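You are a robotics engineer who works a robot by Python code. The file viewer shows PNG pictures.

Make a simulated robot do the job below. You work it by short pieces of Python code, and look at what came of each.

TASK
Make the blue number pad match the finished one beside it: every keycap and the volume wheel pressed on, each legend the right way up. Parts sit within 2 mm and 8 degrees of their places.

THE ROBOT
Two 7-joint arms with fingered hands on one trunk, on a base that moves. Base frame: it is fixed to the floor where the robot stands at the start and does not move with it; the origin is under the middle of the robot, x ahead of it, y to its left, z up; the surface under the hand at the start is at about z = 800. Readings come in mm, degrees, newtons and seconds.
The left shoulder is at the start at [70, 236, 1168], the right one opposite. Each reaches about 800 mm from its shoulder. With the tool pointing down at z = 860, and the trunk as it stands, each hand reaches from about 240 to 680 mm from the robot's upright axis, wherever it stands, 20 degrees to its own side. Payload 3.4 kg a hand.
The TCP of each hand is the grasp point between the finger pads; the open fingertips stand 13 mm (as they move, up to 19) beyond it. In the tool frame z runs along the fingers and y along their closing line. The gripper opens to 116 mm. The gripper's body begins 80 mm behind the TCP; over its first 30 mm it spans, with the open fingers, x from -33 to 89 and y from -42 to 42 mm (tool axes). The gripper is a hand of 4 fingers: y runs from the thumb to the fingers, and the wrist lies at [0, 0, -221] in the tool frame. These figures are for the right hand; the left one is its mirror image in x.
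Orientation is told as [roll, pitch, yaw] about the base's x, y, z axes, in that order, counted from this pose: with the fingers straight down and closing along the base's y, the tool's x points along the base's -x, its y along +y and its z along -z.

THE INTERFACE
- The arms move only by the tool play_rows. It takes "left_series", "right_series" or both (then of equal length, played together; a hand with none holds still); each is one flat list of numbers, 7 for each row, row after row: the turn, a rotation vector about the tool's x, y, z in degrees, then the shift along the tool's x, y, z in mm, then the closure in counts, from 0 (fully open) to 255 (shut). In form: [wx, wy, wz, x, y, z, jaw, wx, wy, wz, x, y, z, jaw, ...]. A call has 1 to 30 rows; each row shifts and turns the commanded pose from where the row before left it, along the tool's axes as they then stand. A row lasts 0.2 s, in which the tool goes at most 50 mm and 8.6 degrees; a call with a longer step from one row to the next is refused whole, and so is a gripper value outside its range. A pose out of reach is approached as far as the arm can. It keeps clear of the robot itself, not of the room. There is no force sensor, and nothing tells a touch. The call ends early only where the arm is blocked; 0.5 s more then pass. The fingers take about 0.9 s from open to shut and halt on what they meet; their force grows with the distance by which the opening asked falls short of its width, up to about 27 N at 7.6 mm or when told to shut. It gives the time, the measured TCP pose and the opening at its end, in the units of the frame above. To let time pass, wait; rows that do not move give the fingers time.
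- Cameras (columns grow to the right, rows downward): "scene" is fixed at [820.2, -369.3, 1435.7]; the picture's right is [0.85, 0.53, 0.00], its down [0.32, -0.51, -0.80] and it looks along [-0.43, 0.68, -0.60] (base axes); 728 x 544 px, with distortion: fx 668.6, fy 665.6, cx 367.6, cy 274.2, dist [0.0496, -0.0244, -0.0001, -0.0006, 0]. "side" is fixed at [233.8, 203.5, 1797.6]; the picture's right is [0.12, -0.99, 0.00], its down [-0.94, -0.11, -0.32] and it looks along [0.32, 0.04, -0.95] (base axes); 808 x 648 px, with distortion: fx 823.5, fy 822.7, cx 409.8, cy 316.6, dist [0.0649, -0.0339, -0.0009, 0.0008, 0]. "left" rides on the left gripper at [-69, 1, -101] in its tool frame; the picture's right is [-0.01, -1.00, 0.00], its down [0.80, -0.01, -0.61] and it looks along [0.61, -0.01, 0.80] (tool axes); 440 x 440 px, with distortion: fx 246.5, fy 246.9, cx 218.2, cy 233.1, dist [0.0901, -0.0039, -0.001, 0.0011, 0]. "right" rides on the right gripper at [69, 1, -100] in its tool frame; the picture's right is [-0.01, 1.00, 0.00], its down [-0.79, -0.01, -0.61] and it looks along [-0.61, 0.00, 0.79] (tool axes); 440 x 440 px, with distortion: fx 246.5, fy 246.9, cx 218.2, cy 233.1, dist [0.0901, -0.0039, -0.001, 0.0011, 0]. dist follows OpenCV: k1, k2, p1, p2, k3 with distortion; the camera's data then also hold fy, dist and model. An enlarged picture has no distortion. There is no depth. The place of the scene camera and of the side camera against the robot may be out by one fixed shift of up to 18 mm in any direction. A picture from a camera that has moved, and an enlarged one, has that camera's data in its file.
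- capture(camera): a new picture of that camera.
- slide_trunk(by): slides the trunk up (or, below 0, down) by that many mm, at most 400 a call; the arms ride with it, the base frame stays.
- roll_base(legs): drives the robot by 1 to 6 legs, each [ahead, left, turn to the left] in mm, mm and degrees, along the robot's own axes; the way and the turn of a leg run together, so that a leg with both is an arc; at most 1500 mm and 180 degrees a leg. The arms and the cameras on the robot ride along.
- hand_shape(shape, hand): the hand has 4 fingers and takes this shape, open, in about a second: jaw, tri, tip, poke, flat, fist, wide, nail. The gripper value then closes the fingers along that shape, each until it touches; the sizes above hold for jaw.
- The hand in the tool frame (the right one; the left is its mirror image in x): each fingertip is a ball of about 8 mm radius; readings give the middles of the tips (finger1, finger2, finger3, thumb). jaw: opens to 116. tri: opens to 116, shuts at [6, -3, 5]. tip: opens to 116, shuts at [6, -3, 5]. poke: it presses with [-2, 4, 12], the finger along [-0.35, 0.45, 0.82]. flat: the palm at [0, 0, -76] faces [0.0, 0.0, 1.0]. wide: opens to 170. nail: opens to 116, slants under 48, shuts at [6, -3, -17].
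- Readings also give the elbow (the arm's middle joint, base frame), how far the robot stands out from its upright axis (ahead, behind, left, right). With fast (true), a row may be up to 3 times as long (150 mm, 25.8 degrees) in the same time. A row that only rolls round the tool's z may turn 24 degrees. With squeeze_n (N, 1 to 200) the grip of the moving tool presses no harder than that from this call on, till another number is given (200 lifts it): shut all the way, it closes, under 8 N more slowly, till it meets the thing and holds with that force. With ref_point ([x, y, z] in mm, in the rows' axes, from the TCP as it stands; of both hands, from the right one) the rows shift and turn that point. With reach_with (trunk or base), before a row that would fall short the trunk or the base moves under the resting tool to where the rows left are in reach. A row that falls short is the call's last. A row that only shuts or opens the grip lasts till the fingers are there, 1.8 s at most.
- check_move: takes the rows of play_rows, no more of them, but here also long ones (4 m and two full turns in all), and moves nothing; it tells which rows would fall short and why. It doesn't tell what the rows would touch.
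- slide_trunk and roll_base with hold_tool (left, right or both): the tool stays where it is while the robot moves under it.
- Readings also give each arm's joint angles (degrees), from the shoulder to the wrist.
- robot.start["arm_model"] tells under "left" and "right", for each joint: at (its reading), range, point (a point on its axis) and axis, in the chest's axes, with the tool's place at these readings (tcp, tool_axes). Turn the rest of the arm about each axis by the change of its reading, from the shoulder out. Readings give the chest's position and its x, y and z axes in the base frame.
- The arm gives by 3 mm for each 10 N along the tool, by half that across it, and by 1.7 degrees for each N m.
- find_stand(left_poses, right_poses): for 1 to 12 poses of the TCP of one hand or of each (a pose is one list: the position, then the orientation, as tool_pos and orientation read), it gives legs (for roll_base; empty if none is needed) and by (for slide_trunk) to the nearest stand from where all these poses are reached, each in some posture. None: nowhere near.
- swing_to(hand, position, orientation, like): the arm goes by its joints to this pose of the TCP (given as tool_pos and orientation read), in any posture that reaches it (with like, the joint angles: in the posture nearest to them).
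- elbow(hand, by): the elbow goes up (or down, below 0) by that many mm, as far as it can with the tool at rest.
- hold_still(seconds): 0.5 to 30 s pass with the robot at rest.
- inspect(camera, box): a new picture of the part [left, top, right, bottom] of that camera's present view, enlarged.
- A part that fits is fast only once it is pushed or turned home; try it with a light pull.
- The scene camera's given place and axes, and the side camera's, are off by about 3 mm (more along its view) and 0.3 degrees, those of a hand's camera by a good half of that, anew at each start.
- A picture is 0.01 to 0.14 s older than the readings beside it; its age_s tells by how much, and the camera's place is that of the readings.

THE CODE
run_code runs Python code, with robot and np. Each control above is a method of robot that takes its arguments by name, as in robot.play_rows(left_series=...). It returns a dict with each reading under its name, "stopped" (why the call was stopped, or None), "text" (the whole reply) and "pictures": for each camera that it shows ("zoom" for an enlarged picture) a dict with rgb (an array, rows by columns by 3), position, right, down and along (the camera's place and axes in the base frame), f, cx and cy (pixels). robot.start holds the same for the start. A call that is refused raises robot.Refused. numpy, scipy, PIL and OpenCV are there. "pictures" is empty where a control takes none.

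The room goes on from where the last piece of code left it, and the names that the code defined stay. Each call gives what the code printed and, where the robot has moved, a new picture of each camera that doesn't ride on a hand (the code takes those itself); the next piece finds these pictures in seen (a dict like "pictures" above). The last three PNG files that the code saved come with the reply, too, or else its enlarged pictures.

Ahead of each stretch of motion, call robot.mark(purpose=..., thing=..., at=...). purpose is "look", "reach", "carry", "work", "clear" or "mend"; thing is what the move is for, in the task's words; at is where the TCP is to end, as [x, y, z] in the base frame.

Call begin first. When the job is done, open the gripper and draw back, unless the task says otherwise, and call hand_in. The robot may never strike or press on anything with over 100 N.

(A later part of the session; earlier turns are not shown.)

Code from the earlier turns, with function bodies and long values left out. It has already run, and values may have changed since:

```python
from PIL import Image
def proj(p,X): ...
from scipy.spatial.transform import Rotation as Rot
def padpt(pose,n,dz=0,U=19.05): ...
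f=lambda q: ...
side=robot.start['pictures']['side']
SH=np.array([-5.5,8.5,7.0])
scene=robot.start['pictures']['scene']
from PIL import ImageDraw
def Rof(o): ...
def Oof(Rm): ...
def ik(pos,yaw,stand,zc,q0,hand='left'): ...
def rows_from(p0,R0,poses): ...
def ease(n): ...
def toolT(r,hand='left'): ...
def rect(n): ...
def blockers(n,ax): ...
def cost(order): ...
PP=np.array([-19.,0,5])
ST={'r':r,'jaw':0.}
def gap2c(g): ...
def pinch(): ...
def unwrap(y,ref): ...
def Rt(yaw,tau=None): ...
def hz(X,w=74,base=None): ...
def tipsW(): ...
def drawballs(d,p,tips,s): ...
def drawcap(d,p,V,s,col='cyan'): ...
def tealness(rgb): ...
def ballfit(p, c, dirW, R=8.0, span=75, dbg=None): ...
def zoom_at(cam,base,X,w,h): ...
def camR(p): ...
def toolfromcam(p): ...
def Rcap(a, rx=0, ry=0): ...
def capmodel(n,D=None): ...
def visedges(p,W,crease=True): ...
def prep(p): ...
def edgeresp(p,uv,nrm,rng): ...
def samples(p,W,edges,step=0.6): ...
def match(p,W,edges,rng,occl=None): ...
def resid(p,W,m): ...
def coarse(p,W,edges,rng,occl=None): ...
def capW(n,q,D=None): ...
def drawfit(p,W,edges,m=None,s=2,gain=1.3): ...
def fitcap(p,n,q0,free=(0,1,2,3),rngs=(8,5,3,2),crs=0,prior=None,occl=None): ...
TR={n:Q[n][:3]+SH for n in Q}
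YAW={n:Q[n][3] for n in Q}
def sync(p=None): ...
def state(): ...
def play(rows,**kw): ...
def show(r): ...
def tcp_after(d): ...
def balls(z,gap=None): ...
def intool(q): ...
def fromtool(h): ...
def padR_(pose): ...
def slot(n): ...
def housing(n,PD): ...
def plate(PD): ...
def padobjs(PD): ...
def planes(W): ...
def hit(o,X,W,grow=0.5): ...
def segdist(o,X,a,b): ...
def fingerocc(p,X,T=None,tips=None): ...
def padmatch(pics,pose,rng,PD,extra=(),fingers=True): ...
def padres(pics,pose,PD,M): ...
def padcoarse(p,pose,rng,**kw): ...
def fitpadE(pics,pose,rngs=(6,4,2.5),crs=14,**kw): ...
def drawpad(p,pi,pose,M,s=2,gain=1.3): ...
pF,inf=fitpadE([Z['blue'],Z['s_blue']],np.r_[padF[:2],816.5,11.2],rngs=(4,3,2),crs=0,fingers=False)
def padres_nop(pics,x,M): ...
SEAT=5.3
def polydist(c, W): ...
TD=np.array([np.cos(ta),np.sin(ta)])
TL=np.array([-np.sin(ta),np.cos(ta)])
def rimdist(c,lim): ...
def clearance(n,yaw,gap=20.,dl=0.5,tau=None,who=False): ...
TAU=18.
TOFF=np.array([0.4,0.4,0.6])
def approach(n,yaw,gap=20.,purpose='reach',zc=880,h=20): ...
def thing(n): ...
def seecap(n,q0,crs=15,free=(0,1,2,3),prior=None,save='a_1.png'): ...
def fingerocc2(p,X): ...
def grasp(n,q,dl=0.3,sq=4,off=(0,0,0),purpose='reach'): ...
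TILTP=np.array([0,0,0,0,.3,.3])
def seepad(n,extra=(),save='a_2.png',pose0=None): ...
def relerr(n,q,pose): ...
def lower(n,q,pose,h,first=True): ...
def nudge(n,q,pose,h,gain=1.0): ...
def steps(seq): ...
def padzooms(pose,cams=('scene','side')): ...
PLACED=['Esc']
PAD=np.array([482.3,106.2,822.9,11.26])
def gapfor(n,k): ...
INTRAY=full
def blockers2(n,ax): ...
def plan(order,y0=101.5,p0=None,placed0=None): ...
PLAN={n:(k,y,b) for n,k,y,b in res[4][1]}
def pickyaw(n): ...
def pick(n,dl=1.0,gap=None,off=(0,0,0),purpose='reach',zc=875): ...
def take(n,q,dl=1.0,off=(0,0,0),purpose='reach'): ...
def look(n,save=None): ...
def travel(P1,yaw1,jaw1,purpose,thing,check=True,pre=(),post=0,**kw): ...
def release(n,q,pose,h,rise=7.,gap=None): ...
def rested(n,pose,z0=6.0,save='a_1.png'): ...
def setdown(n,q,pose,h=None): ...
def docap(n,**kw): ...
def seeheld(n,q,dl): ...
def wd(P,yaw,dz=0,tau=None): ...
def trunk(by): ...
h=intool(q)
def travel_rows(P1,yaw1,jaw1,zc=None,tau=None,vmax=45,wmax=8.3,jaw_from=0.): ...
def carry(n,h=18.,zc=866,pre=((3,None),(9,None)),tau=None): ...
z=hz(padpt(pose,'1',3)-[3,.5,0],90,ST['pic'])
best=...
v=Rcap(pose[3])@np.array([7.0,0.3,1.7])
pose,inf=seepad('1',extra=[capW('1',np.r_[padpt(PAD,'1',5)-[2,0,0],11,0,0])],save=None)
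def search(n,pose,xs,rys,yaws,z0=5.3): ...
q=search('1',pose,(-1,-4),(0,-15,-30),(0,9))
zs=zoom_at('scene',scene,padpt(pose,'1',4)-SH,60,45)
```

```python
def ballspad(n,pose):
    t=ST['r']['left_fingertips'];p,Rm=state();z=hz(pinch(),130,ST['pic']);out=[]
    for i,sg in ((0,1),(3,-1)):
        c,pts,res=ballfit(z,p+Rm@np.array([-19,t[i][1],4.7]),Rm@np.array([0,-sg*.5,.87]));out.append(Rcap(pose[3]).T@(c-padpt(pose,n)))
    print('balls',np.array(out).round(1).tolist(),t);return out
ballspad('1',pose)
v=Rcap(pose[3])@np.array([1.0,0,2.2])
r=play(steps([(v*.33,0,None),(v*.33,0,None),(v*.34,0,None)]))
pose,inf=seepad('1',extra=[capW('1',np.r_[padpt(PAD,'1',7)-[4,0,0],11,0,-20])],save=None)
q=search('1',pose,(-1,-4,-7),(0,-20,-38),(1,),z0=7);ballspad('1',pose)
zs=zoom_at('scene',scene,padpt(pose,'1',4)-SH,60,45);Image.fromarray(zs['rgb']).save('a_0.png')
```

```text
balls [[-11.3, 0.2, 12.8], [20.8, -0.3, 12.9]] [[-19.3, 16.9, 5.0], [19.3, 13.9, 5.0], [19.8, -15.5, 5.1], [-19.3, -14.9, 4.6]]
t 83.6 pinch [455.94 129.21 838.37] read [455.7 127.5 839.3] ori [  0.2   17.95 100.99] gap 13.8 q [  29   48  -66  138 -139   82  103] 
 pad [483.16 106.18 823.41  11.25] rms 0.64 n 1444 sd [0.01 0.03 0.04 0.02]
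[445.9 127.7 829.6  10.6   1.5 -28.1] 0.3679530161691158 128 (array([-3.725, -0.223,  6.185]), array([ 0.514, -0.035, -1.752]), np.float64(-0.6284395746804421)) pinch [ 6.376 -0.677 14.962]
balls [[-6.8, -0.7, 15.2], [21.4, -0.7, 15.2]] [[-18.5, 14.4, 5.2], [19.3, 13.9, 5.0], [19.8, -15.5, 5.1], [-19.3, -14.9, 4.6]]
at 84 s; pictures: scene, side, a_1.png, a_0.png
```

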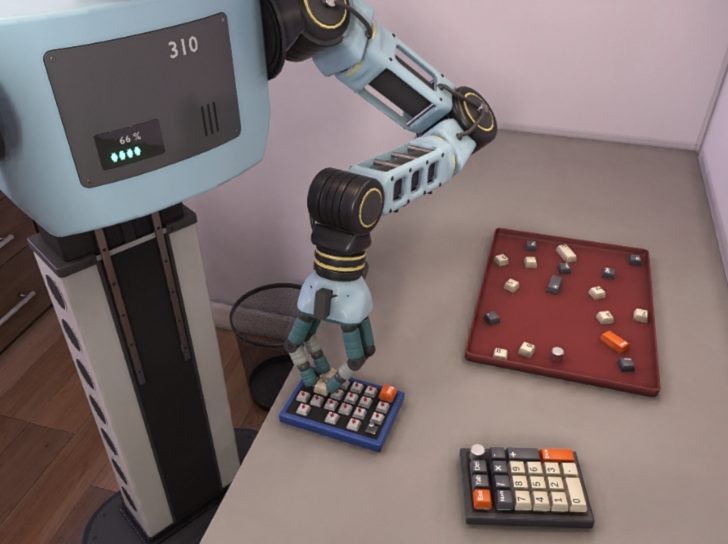

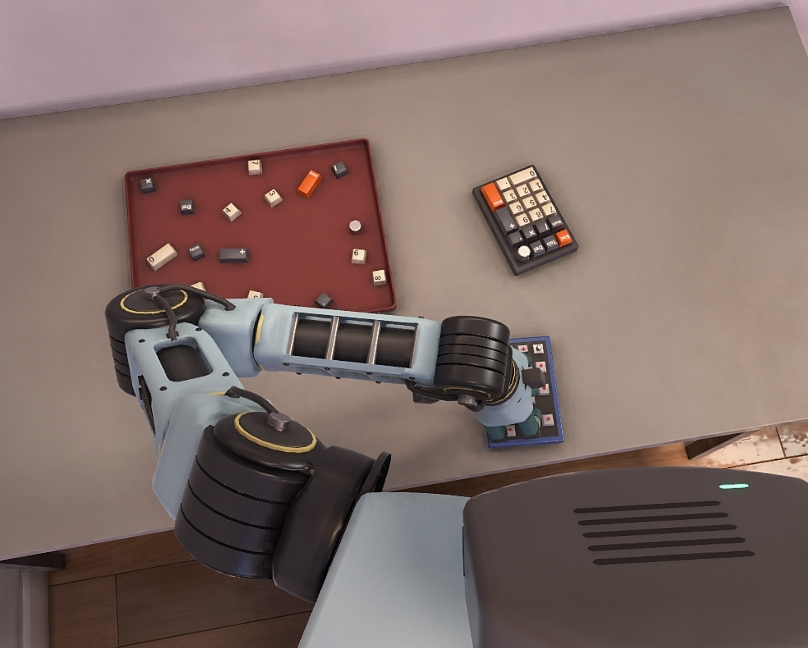

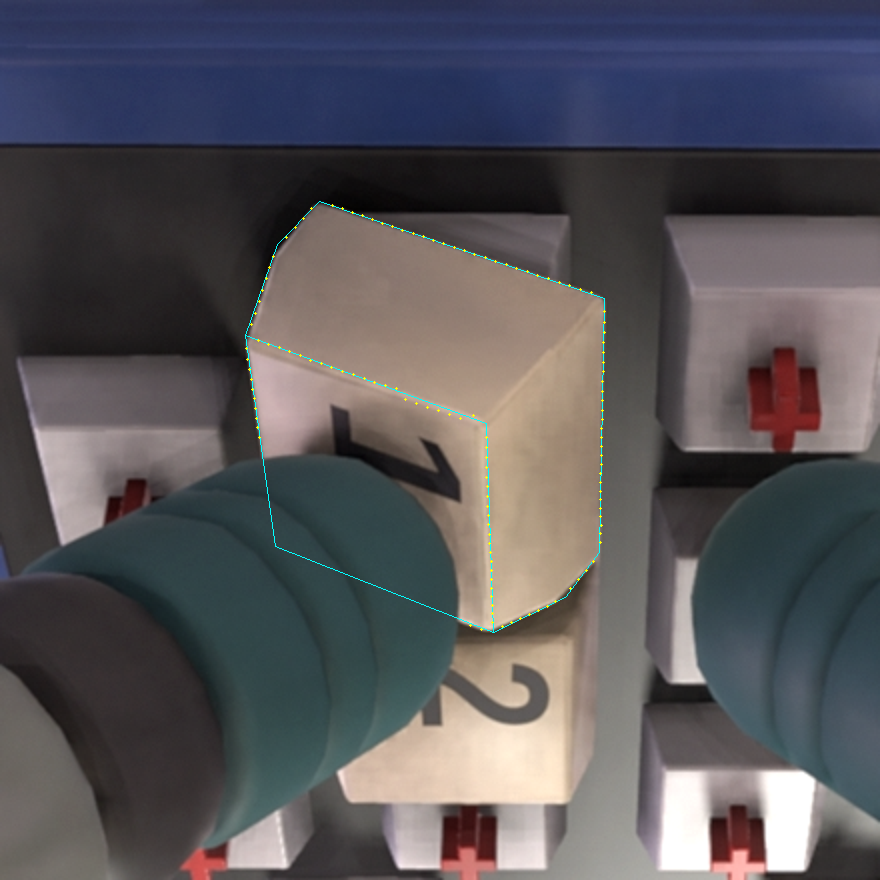

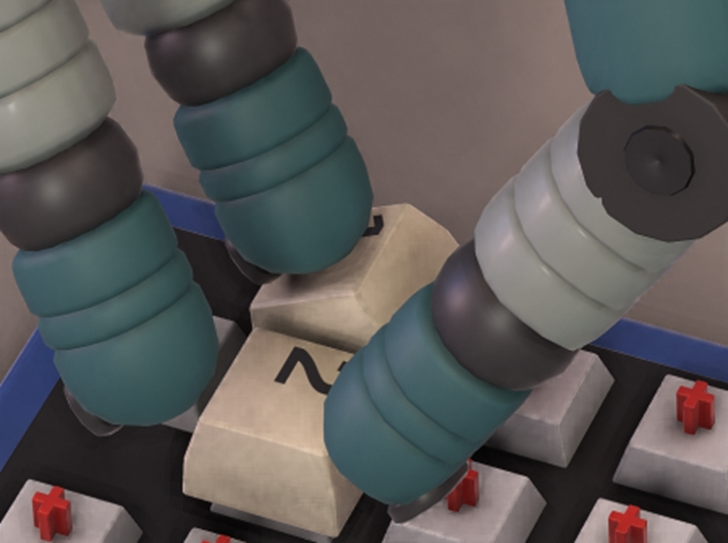

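```python
Rp=Rcap(pose[3])
r=play(steps([(Rp@[2,0.3,0],0,None),(Rp@[2,0.2,0],0,None),(Rp@[2,0,0],0,None),(Rp@[1.5,0,0],0,None)]))
pose,inf=seepad('1',extra=[capW('1',np.r_[padpt(PAD,'1',6),11,0,0])],save=None)
q=search('1',pose,(0,-3),(0,-15,-28),(0,),z0=5.8);ballspad('1',pose)
zs=zoom_at('scene',scene,padpt(pose,'1',4)-SH,60,45);Image.fromarray(zs['rgb']).save('a_0.png')
```

```text
t 85.4 pinch [463.37 131.47 837.54] read [463.7 130.2 838.3] ori [  0.06  18.07 100.94] gap 13.7 q [  29   49  -66  137 -137   81  102] 
 pad [481.57 105.77 822.3   11.31] rms 0.69 n 1442 sd [0.01 0.03 0.03 0.02]
[447.7 129.  827.9  11.2  -0.    0.3] 0.2715230202663658 111 (array([-0.055,  0.841,  5.59 ]), array([-0.099,  0.834, -3.41 ]), np.float64(-0.10282222503946059)) pinch [15.766  0.198 15.232]
balls [[4.0, 0.5, 15.6], [31.0, 0.1, 15.7]] [[-19.0, 10.6, 3.5], [19.3, 13.9, 5.0], [19.8, -15.5, 5.1], [-19.3, -14.9, 4.6]]
at 86 s; pictures: scene, side, a_1.png, a_0.png
```

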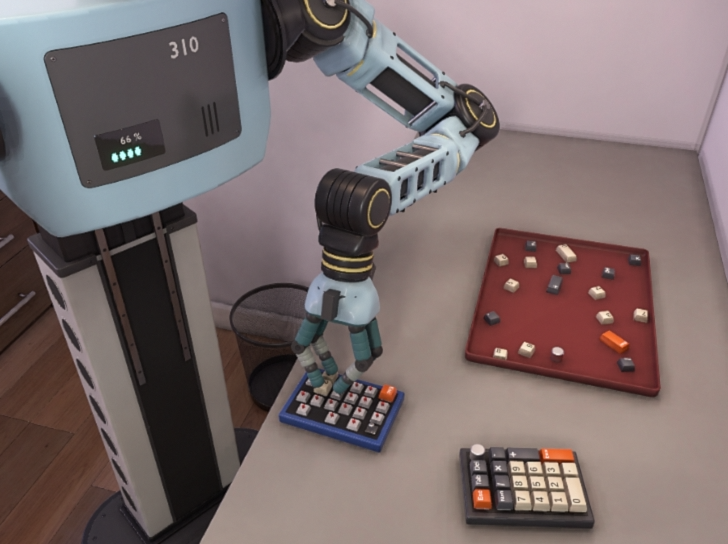

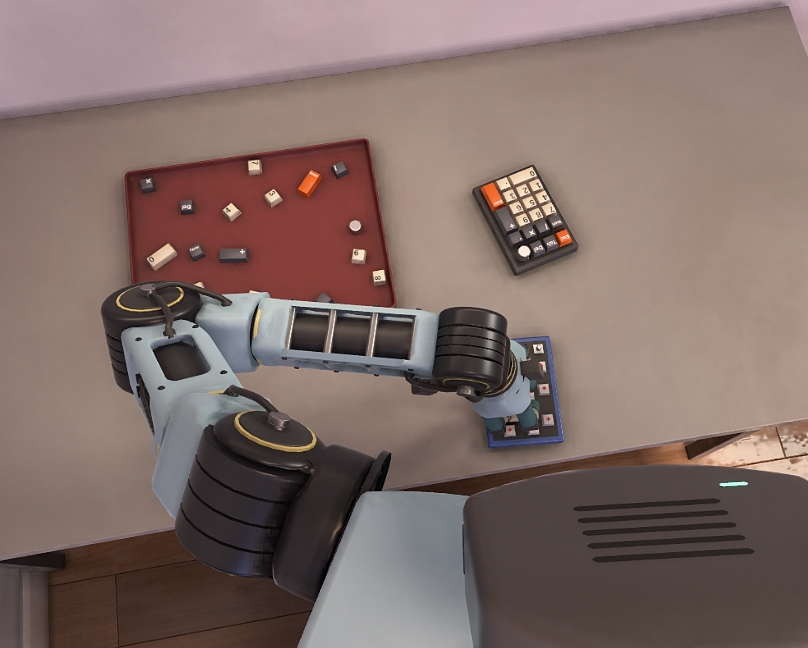

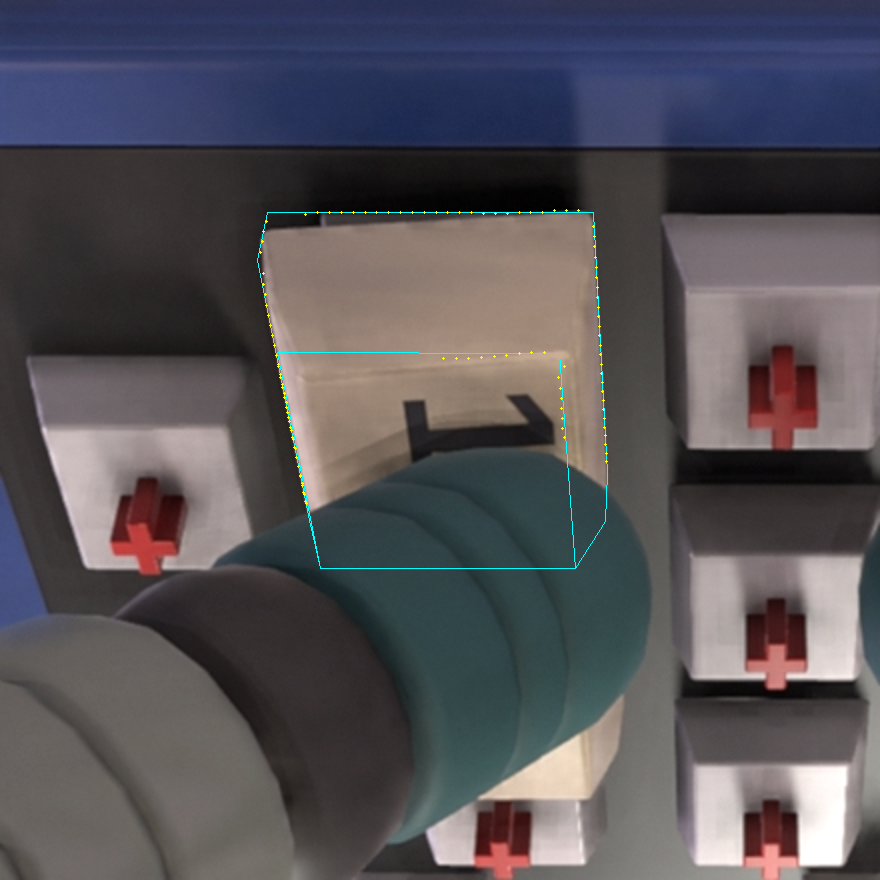

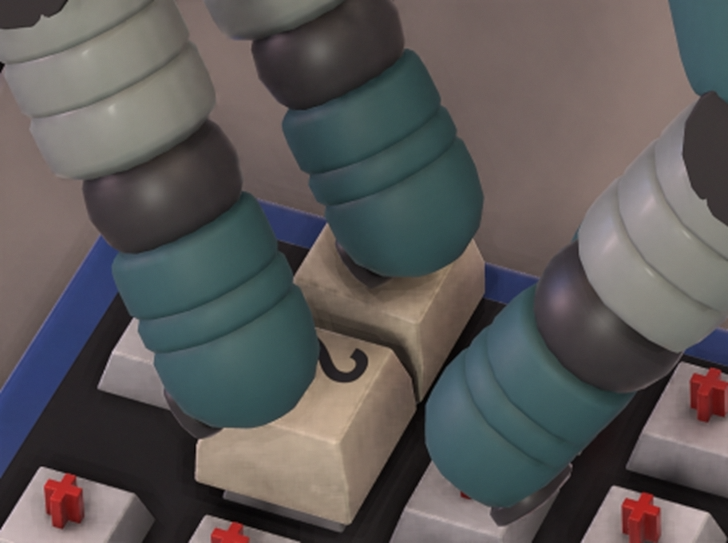

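```python
robot.mark(purpose='clear',thing='keycap 1',at=tcp_after([0,0,14]))
r=play(steps([([0,0,5],0,None),([0,0,9],0,gap2c(20.5)),([0,0,2],0,None)]))
q,pose=rested('1',pose,z0=5.4)
zs=zoom_at('scene',scene,padpt(pose,'1',4)-SH,60,45);Image.fromarray(zs['rgb']).save('a_0.png')
```

```text
t 87.1 pinch [464.53 131.24 853.49] read [465.8 131.7 855.1] ori [  0.06  17.89 100.96] gap 21.4 q [  30   48  -64  139 -135   84  103] 
 pad [482.4  106.41 822.36  11.31] rms 0.65 n 1851 sd [0.01 0.03 0.04 0.02]
 see 1 [448.53 129.86 829.16  11.27   1.2   -0.71] rms 0.59 n 184 sd [0.04 0.11 0.17 0.19 0.49 0.29] pinch-cap [16.    1.38 24.32] dyaw 0.3
 REST top [-0.04  1.06  6.81] bottom [ 0.07  1.25 -2.19] yaw -0.03 tilt [ 1.2 -0.7]
at 87 s; pictures: scene, side, a_1.png, a_0.png
```

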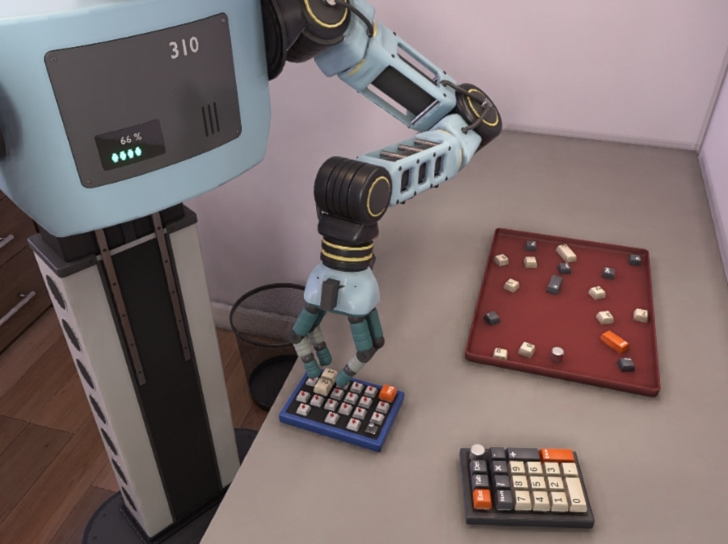

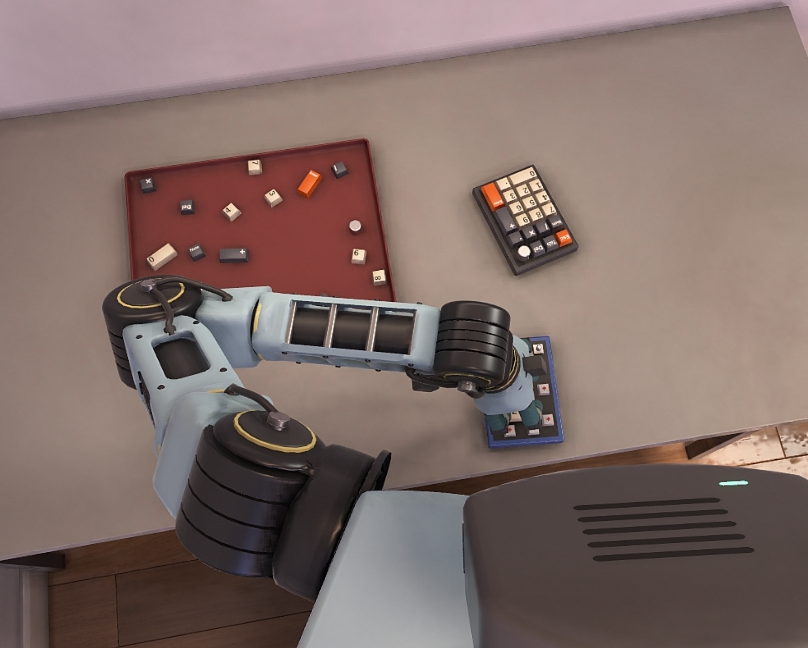

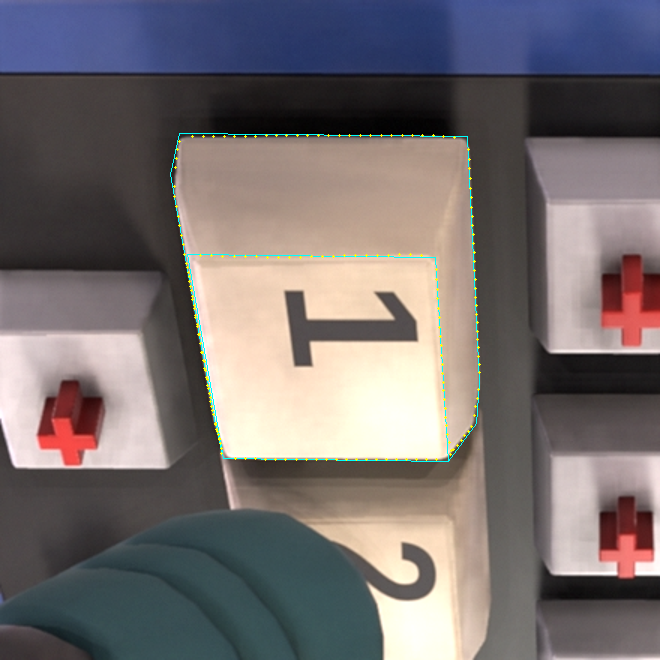

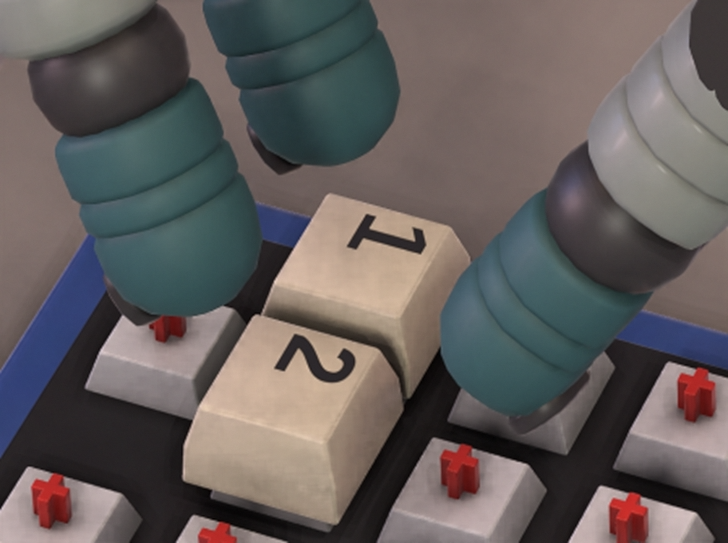

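```python
def scenecheck(ns,cams=('scene',),free=(0,1,3),save=None):
    for n in ns:
        out=[]
        for cam in cams:
            z=zoom_at(cam,scene if cam=='scene' else side,padpt(pF,n,2),*((92,68) if cam=='scene' else (100,80)))
            others=[capW(m,np.r_[padpt(pF,m,SEAT),pF[3]]) for m in PLACED if m!=n and m!='knob']
            def occ(p,X):
                m=np.zeros(len(X),bool)
                for W in others: m|=hit(p['position'],X,W,.3)
                return m
            q,inf=fitcap(z,n,np.r_[padpt(pF,n,SEAT),pF[3]],free=free,rngs=(5,3,2),occl=occ)
            d,db,ey=relerr(n,q,pF);out.append((cam,d.round(2).tolist(),round(ey,2),round(inf['rms'],2),inf['n']))
        print(n,out)
PLACED.append('1')
scenecheck(['Esc','2','1']);scenecheck(['Esc','2','1'],free=(2,3))
```

```text
Esc [('scene', [0.31, 0.09, 5.3], np.float64(-0.25), 0.55, 158)]
2 [('scene', [0.43, 0.17, 5.3], np.float64(0.14), 0.33, 158)]
1 [('scene', [0.39, 0.24, 5.3], np.float64(-0.1), 0.27, 105)]
Esc [('scene', [0.0, 0.0, 5.34], np.float64(0.97), 1.06, 158)]
2 [('scene', [0.0, 0.0, 5.39], np.float64(1.35), 1.32, 158)]
1 [('scene', [0.0, 0.0, 5.33], np.float64(3.08), 1.11, 105)]
at 87 s; pictures: 359_zoom.png, 360_zoom.png, 361_zoom.png
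```

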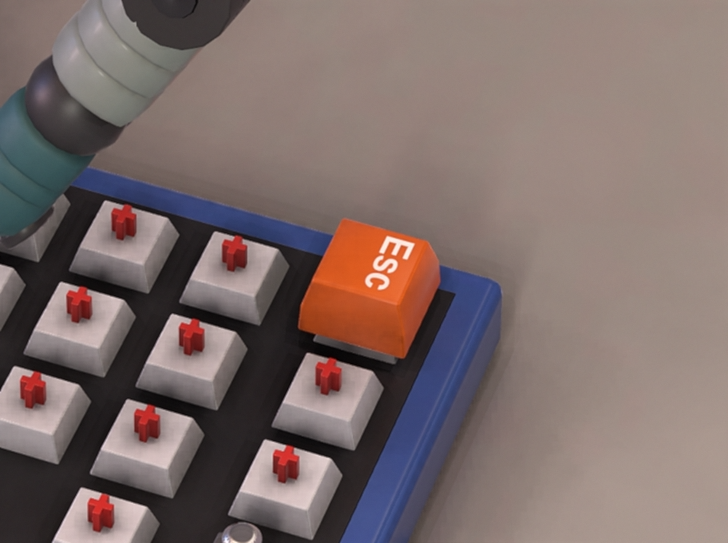

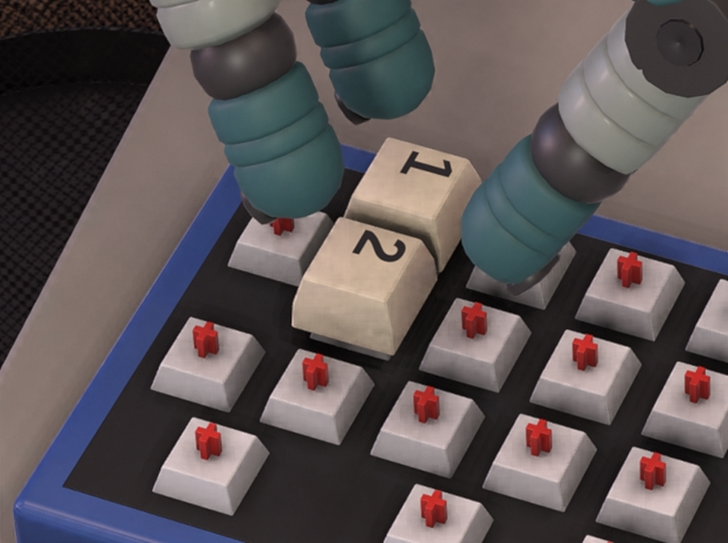

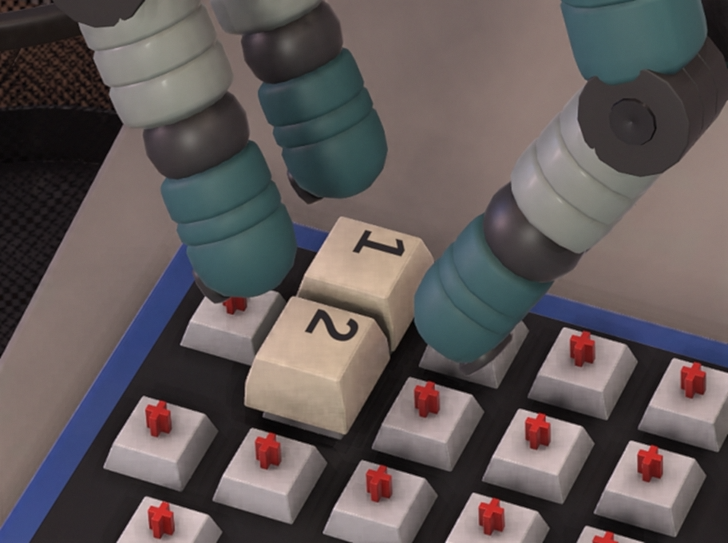

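```python
def take(n,q,dl=0.6,off=(0,0,0),purpose='reach'):
    yaw=Oof(state()[1])[2];e=(q[3]-yaw+45)%90-45;off=np.array(off,float)
    d=np.array(q[:3])+[0,0,dl+.5]+off-pinch()
    robot.mark(purpose=purpose,thing=thing(n),at=tcp_after(d))
    play(steps([([d[0]*.7,d[1]*.7,d[2]*.45],e*.7,None),([d[0]*.3,d[1]*.3,d[2]*.42],e*.3,None),([0,0,d[2]*.13],0,None)]))
    q,inf=seecap(n,np.r_[pinch()-off-[0,0,dl+.5],q[3]],crs=30,save=None);assert inf['rms']<.7 and inf['n']>90,'fit'
    d=np.array(q[:3])+[0,0,dl]+off-pinch();assert np.abs(d).max()<2.6,('off',d)
    d[:2]*=(np.abs(d[:2]).max()>.6)
    rows=([(d,0,None)] if np.abs(d).max()>.35 else [])+[([0,0,0],0,255)]
    play(steps(rows),squeeze_n=1)
    q1=seeheld(n,q,dl);assert (pinch()-q1[:3])[2]<dl+1.2,'high grip'
    return q1
def pick(n,dl=0.6,gap=None,off=(0,0,0),purpose='reach',zc=872,tau=None):
    k=PLAN[n][0];yaw=pickyaw(n);gap=gap or gapfor(n,k)
    travel(TR[n]+TOFF+[0,0,19]+off,yaw,gap2c(gap),purpose,thing(n),zc=zc,tau=tau)
    q,inf=seecap(n,np.r_[TR[n]+TOFF,YAW[n]],crs=40,save=None)
    dq=q[:4]-np.r_[TR[n]+TOFF,YAW[n]]
    assert inf['rms']<.7 and inf['n']>130 and np.abs(dq[:3]).max()<3.5 and abs(dq[3])<4,('odd fit',dq)
    return take(n,q,dl,off,purpose)
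def look(n,save=None):
    q,inf=seecap(n,fromtool(ST['h']),crs=18,free=range(6),prior=TILTP);h=intool(q);print(' in hand',h[0].round(2),'gap',ST['r']['left_finger_gap'])
    assert inf['rms']<.7 and inf['n']>65 and np.linalg.norm(h[0]-ST['h'][0])<2.0 and np.abs(q[4:]).max()<6,'cap moved in hand'
    ST['h']=h
    pose,inf=seepad(n,extra=[capW(n,q)],save=save);d,db,ey=relerr(n,q,pose);print(' ERR top',d.round(2),'bottom',db.round(2),'yaw %.2f'%ey)
    assert inf['rms']<.9 and np.abs(pose-PAD).max()<4,'odd pad fit'
    return q,pose
def setdown(n,q,pose,h=None):
    dl=(pinch()-q[:3])[2];hr=max(10.0-dl,7.5) if h is None else h
    r=lower(n,q,pose,hr+1.0);q,pose=look(n)
    d,db,ey=relerr(n,q,pose);assert np.abs(d[:2]).max()<2 and abs(ey)<3,'off'
    q,pose=release(n,q,pose,hr)
    d,db,ey=relerr(n,q,pose)
    assert np.abs(d[:2]).max()<1.4 and abs(d[2]-SEAT)<1.7 and abs(ey)<2,'not seated'
    PLACED.append(n)
def docap(n,tau=None,h=None,**kw):
    print('=====',n);pick(n,tau=tau,**kw);q,pose=carry(n,tau=tau);setdown(n,q,pose,h)
docap('8')
```

```text
===== 8
t 89.1 pinch [612.72 299.07 830.29] read [614.3 298.6 831.3] ori [  0.32  18.18 106.68] gap 21.4 q [  26   77  -49  118 -105   59   68] 
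 see 8 [613.88 298.43 812.56 106.47   0.     0.  ] rms 0.36 n 184 sd [0.03 0.08 0.12 0.12] pinch-cap [-1.16  0.64 17.74] dyaw -0.2
t 90.1 pinch [614.14 297.97 813.49] read [615.5 296.5 814.9] ori [  0.23  18.03 106.77] gap 21.4 q [  25   75  -50  116 -107   58   68] 
 see 8 [614.03 298.21 812.09 106.49   0.     0.  ] rms 0.38 n 184 sd [0.03 0.08 0.1  0.12] pinch-cap [ 0.11 -0.25  1.4 ] dyaw -0.3
t 91.2 pinch [613.71 297.98 813.09] read [615.2 296.5 814.4] ori [  0.19  18.04 106.76] gap 9.8 q [  25   75  -50  116 -107   58   68] 
 see 8 [615.11 299.04 812.55 106.53   0.19  -0.33] rms 0.33 n 116 sd [0.05 0.09 0.12 0.36 0.49 0.34] pinch-cap [-1.4  -1.06  0.54] dyaw -0.2
 in hand [-19.75  -1.65   5.32] tips [-18.6, 14.2, 4.6] [-18.9, -15.1, 5.6] far 9.0 -6.1
t 95.1 pinch [491.22 118.36 841.97] read [489.8 117.2 841.5] ori [-0.19 17.73 11.17] gap 7.7 q [  45   38  -69  117 -107   94    8] 
 see 8 [492.17 116.79 840.65  10.87   0.72  -0.37] rms 0.34 n 104 sd [0.1  0.05 0.13 0.47 0.59 0.36] pinch-cap [-0.94  1.57  1.32] dyaw -0.3
 in hand [-20.    -1.72   6.08] gap 7.7
 pad [483.95 106.77 823.02  11.25] rms 0.49 n 2143 sd [0.01 0.01 0.02 0.01]
 ERR top [ 0.49 -1.3  17.63] bottom [ 0.55 -1.18  8.63] yaw -0.38
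t 96.0 pinch [489.17 119.82 833.41] read [487.9 118.5 834.1] ori [-0.12 17.69 11.23] gap 7.7 q [  45   38  -70  116 -108   93    8] 
 see 8 [490.11 118.27 832.08  10.68   0.87  -0.64] rms 0.39 n 104 sd [0.1  0.04 0.14 0.44 0.56 0.36] pinch-cap [-0.94  1.55  1.34] dyaw -0.6
 in hand [-20.    -1.7    6.09] gap 7.7
 pad [482.89 106.65 822.61  11.29] rms 0.50 n 1908 sd [0.02 0.01 0.02 0.01]
 ERR top [-0.17  0.46  9.47] bottom [-0.07  0.6   0.47] yaw -0.61
t 98.3 pinch [488.01 117.45 839.99] read [488.2 119.1 838.9] ori [-0.13 17.68 11.27] gap 19.6 q [  45   38  -69  117 -107   94    8] 
 pad [482.08 104.69 823.07  11.35] rms 0.54 n 2276 sd [0.01 0.01 0.02 0.01]
 see 8 [489.77 115.84 828.54  11.55   0.27  -0.8 ] rms 0.35 n 184 sd [0.07 0.04 0.11 0.13 0.29 0.34] pinch-cap [-1.76  1.61 11.45] dyaw 0.3
 REST top [ 0.21 -0.11  5.47] bottom [ 0.34 -0.06 -3.52] yaw 0.20 tilt [ 0.3 -0.8]
at 98 s; pictures: scene, side, a_1.png
```

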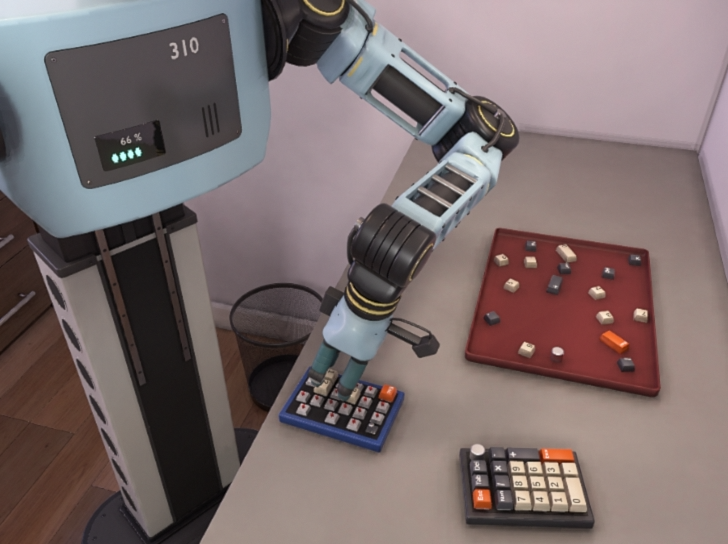

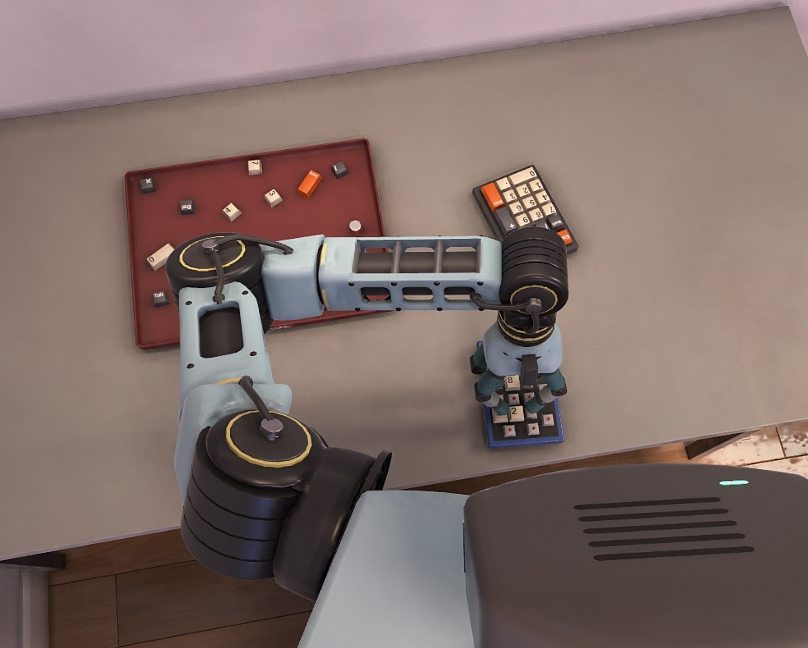

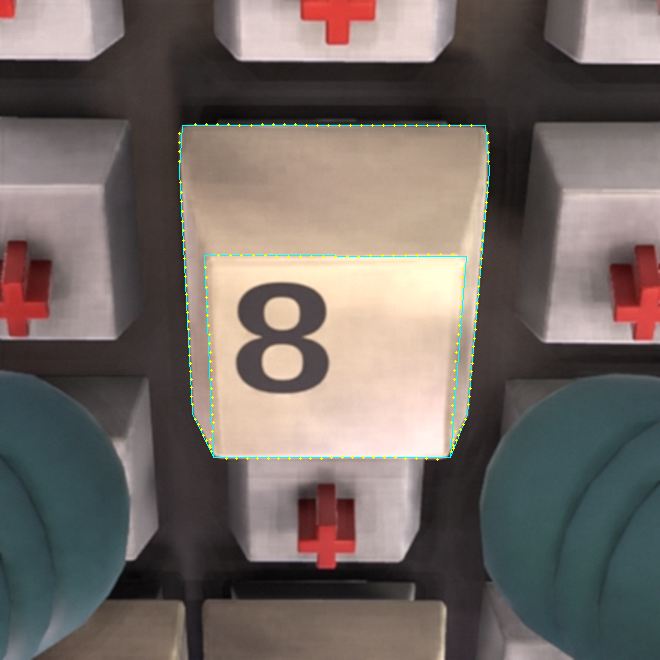

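```python
n='x';offx=np.r_[-TL*1.0,0]
travel(TR[n]+TOFF+[0,0,19+40]+offx,pickyaw(n),gap2c(17.5),'reach',thing(n),zc=885,tau=13)
trunk(-40)
q,inf=seecap(n,np.r_[TR[n]+TOFF,YAW[n]],crs=40,save=None)
z=hz(q[:3]+np.r_[TL*10,0],130,ST['pic']);im=drawfit(z,capW(n,q),inf['E'],None,2,1.6);d=ImageDraw.Draw(im)
for t,zz_,c in ((23.8,1.5,'yellow'),(26.3,1.5,'green'),(23.8,-10,'white')):
    d.line([tuple(x) for x in (proj(z,[q[:3]+np.r_[TL*t+TD*s,zz_] for s in (-30,12)])+.5)*2],fill=c)
im.save('a_1.png')
zs=zoom_at('scene',scene,q[:3]-SH,70,52);Image.fromarray(zs['rgb']).save('a_0.png')
```

```text
t 102.6 pinch [710.38 625.49 869.1 ] read [708.9 624.1 870.8] ori [-0.01 13.15 20.41] gap 18.1 q [ 51  69 -51  46 -99  96 -82] 
t 103.6 pinch [709.18 626.71 830.92] read [708.7 625.  829.9] ori [ 0.09 13.25 20.41] gap 18.1 q [ 52  69 -52  45 -98  95 -82] 
 see x [709.45 624.   812.63 -69.3    0.     0.  ] rms 0.63 n 184 sd [0.12 0.05 0.19 0.19] pinch-cap [-0.27  2.7  18.29] dyaw 0.3
at 104 s; pictures: scene, side, a_1.png, a_0.png
```

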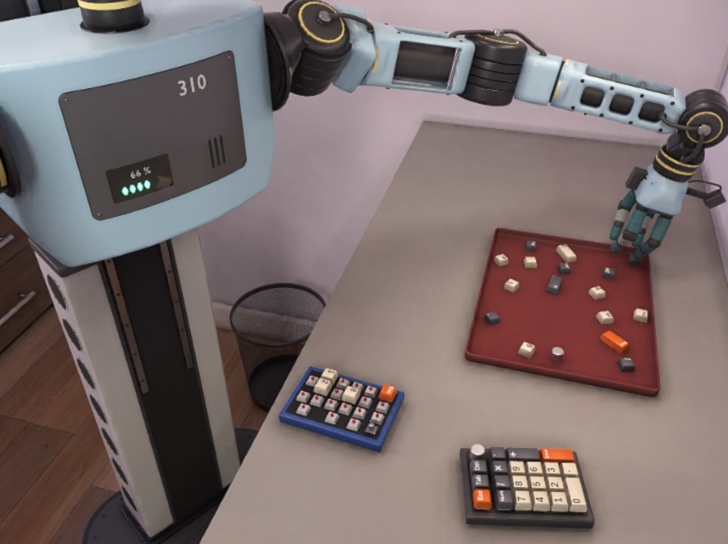

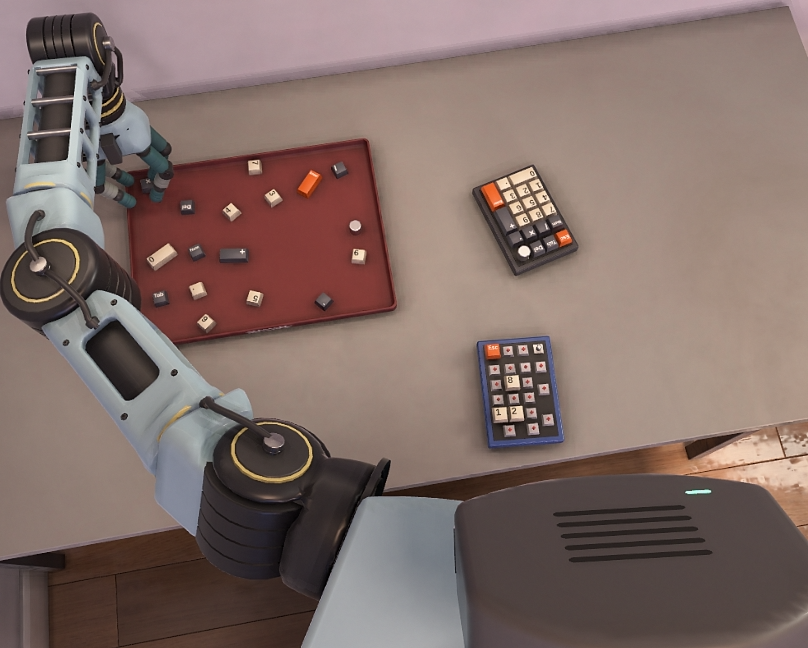

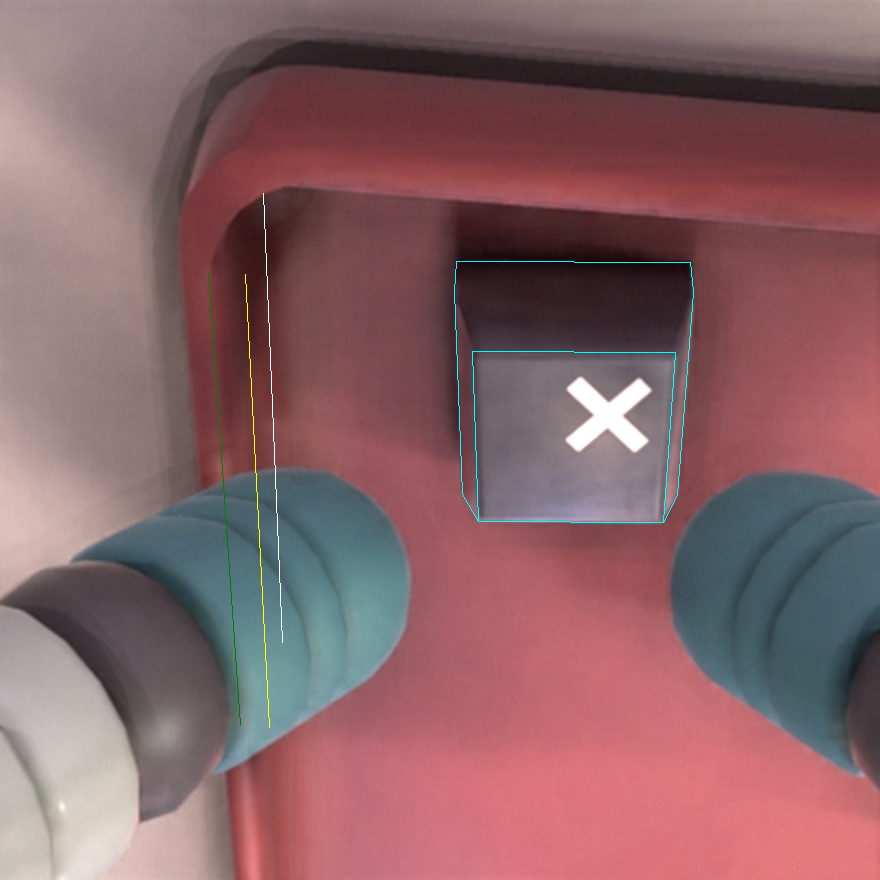

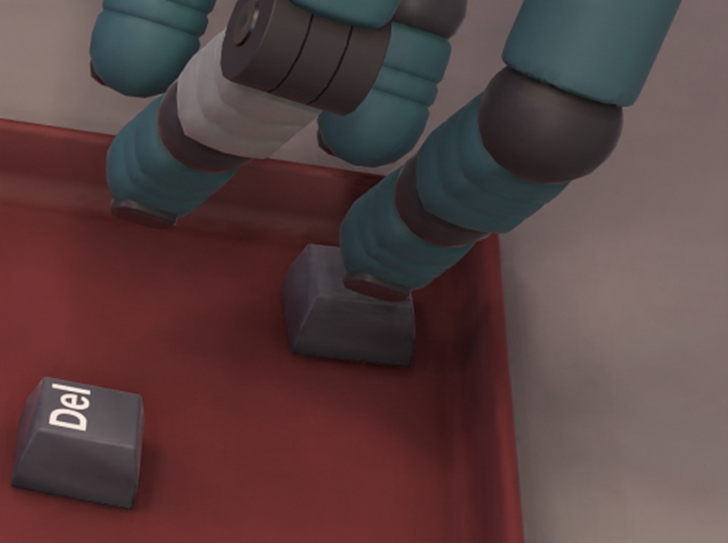

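```python
def take(n,q,dl=0.6,off=(0,0,0),purpose='reach'):
    yaw=Oof(state()[1])[2];e=(q[3]-yaw+45)%90-45;off=np.array(off,float)
    d=np.array(q[:3])+[0,0,dl+.3]+off-pinch()
    robot.mark(purpose=purpose,thing=thing(n),at=tcp_after(d))
    play(steps([([d[0]*.7,d[1]*.7,d[2]*.45],e*.7,None),([d[0]*.3,d[1]*.3,d[2]*.42],e*.3,None),([0,0,d[2]*.13],0,None)]))
    return shut(n,q,dl,off)
def shut(n,q,dl=0.6,off=(0,0,0)):
    off=np.array(off,float)
    q,inf=seecap(n,np.r_[pinch()-off-[0,0,dl+.3],q[3]],crs=30,save='a_0.png');assert inf['rms']<.85 and inf['n']>90,'fit'
    d=np.array(q[:3])+[0,0,dl]+off-pinch();assert np.abs(d).max()<2.6,('off',d)
    d[:2]*=(np.abs(d[:2]).max()>.8)
    rows=([(d,0,None)] if np.abs(d).max()>.4 else [])+[([0,0,0],0,255)]
    play(steps(rows),squeeze_n=1)
    q1=seeheld(n,q,dl);assert (pinch()-q1[:3])[2]<dl+1.2,'high grip'
    return q1
def pick(n,dl=0.6,gap=None,off=(0,0,0),purpose='reach',zc=872,tau=None):
    k=PLAN[n][0];yaw=pickyaw(n);gap=gap or gapfor(n,k)
    travel(TR[n]+TOFF+[0,0,19]+off,yaw,gap2c(gap),purpose,thing(n),zc=zc,tau=tau)
    q,inf=seecap(n,np.r_[TR[n]+TOFF,YAW[n]],crs=40,save='a_0.png')
    dq=q[:4]-np.r_[TR[n]+TOFF,YAW[n]]
    assert inf['rms']<.85 and inf['n']>130 and np.abs(dq[:3]).max()<3.5 and abs(dq[3])<4,('odd fit',dq)
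    return take(n,q,dl,off,purpose)
def look(n,save=None):
    q,inf=seecap(n,fromtool(ST['h']),crs=18,free=range(6),prior=TILTP,save='a_2.png');h=intool(q);print(' in hand',h[0].round(2),'gap',ST['r']['left_finger_gap'])
    assert inf['rms']<.8 and inf['n']>65 and np.linalg.norm(h[0]-ST['h'][0])<2.0 and np.abs(q[4:]).max()<6,'cap moved in hand'
    ST['h']=h
    pose,inf=seepad(n,extra=[capW(n,q)],save=save);d,db,ey=relerr(n,q,pose);print(' ERR top',d.round(2),'bottom',db.round(2),'yaw %.2f'%ey)
    assert inf['rms']<.9 and np.abs(pose-PAD).max()<4,'odd pad fit'
    return q,pose
take('x',q,off=np.r_[-TL*.7,0])
q,pose=carry('x',tau=13);setdown('x',q,pose)
```

```text
t 104.8 pinch [709.27 622.9  812.78] read [710.  621.5 813.2] ori [ 0.05 13.06 20.36] gap 17.8 q [ 51  67 -53  44 -98  93 -82] 
 see x [709.49 622.94 812.18 -69.45   0.     0.  ] rms 0.61 n 165 sd [0.11 0.05 0.15 0.19] pinch-cap [-0.22 -0.05  0.6 ] dyaw 0.2
t 105.7 pinch [709.01 623.34 812.94] read [709.7 622.1 813.3] ori [ 0.09 13.03 20.41] gap 9.2 q [ 51  67 -53  44 -98  93 -82] 
 see x [709.54 623.4  812.71 -70.02   1.14   1.11] rms 0.49 n 124 sd [0.1  0.05 0.14 0.32 0.34 0.51] pinch-cap [-0.53 -0.06  0.23] dyaw -0.4
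 in hand [-19.56  -0.13   5.11] tips [-19.1, 14.8, 5.2] [-18.2, -15.2, 4.3] far 7.9 -7.0
t 110.5 pinch [515.23 101.08 843.27] read [515.1  99.6 844.3] ori [  0.22  13.04 101.87] gap 7.7 q [  47   39  -66  127 -123   91  104] 
 see x [515.2  101.09 841.33   9.71   3.3    3.47] rms 0.77 n 102 sd [0.07 0.14 0.21 0.57 0.52 0.84] pinch-cap [ 0.03 -0.01  1.94] dyaw -2.2
 in hand [-19.46   0.02   6.88] gap 7.7
 pad [482.27 106.48 822.7   11.19] rms 0.65 n 1598 sd [0.01 0.02 0.03 0.02]
 ERR top [ 2.68 -2.15 18.63] bottom [ 2.15 -1.62  9.66] yaw -1.48
t 111.4 pinch [512.88 101.62 833.19] read [512.7 100.9 833.5] ori [  0.29  12.9  103.53] gap 7.7 q [  46   39  -67  127 -125   90  105] 
 see x [512.99 101.94 831.69  13.06   3.98   1.78] rms 0.61 n 102 sd [0.05 0.11 0.16 0.46 0.41 0.74] pinch-cap [-0.1  -0.32  1.5 ] dyaw -0.5
 in hand [-19.61  -0.18   6.39] gap 7.7
 pad [482.81 106.45 823.05  11.3 ] rms 0.64 n 1567 sd [0.01 0.01 0.02 0.02]
 ERR top [ 0.14 -0.81  8.64] bottom [-0.16 -0.19 -0.33] yaw 1.75
t 113.6 pinch [512.43 101.93 839.18] read [512.1 101.  840. ] ori [  0.21  12.97 103.5 ] gap 18.7 q [  46   39  -66  127 -124   91  105] 
 pad [482.5  105.84 823.06  11.29] rms 0.65 n 1676 sd [0.01 0.01 0.02 0.02]
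 see x [512.33 102.12 828.59  10.83   2.1    0.54] rms 0.64 n 184 sd [0.05 0.11 0.17 0.17 0.5  0.44] pinch-cap [ 0.1  -0.18 10.59] dyaw -2.7
 REST top [-0.05  0.04  5.54] bottom [-0.13  0.37 -3.46] yaw -0.46 tilt [2.1 0.5]
at 114 s; pictures: scene, side, a_0.png, a_2.png, a_1.png
```

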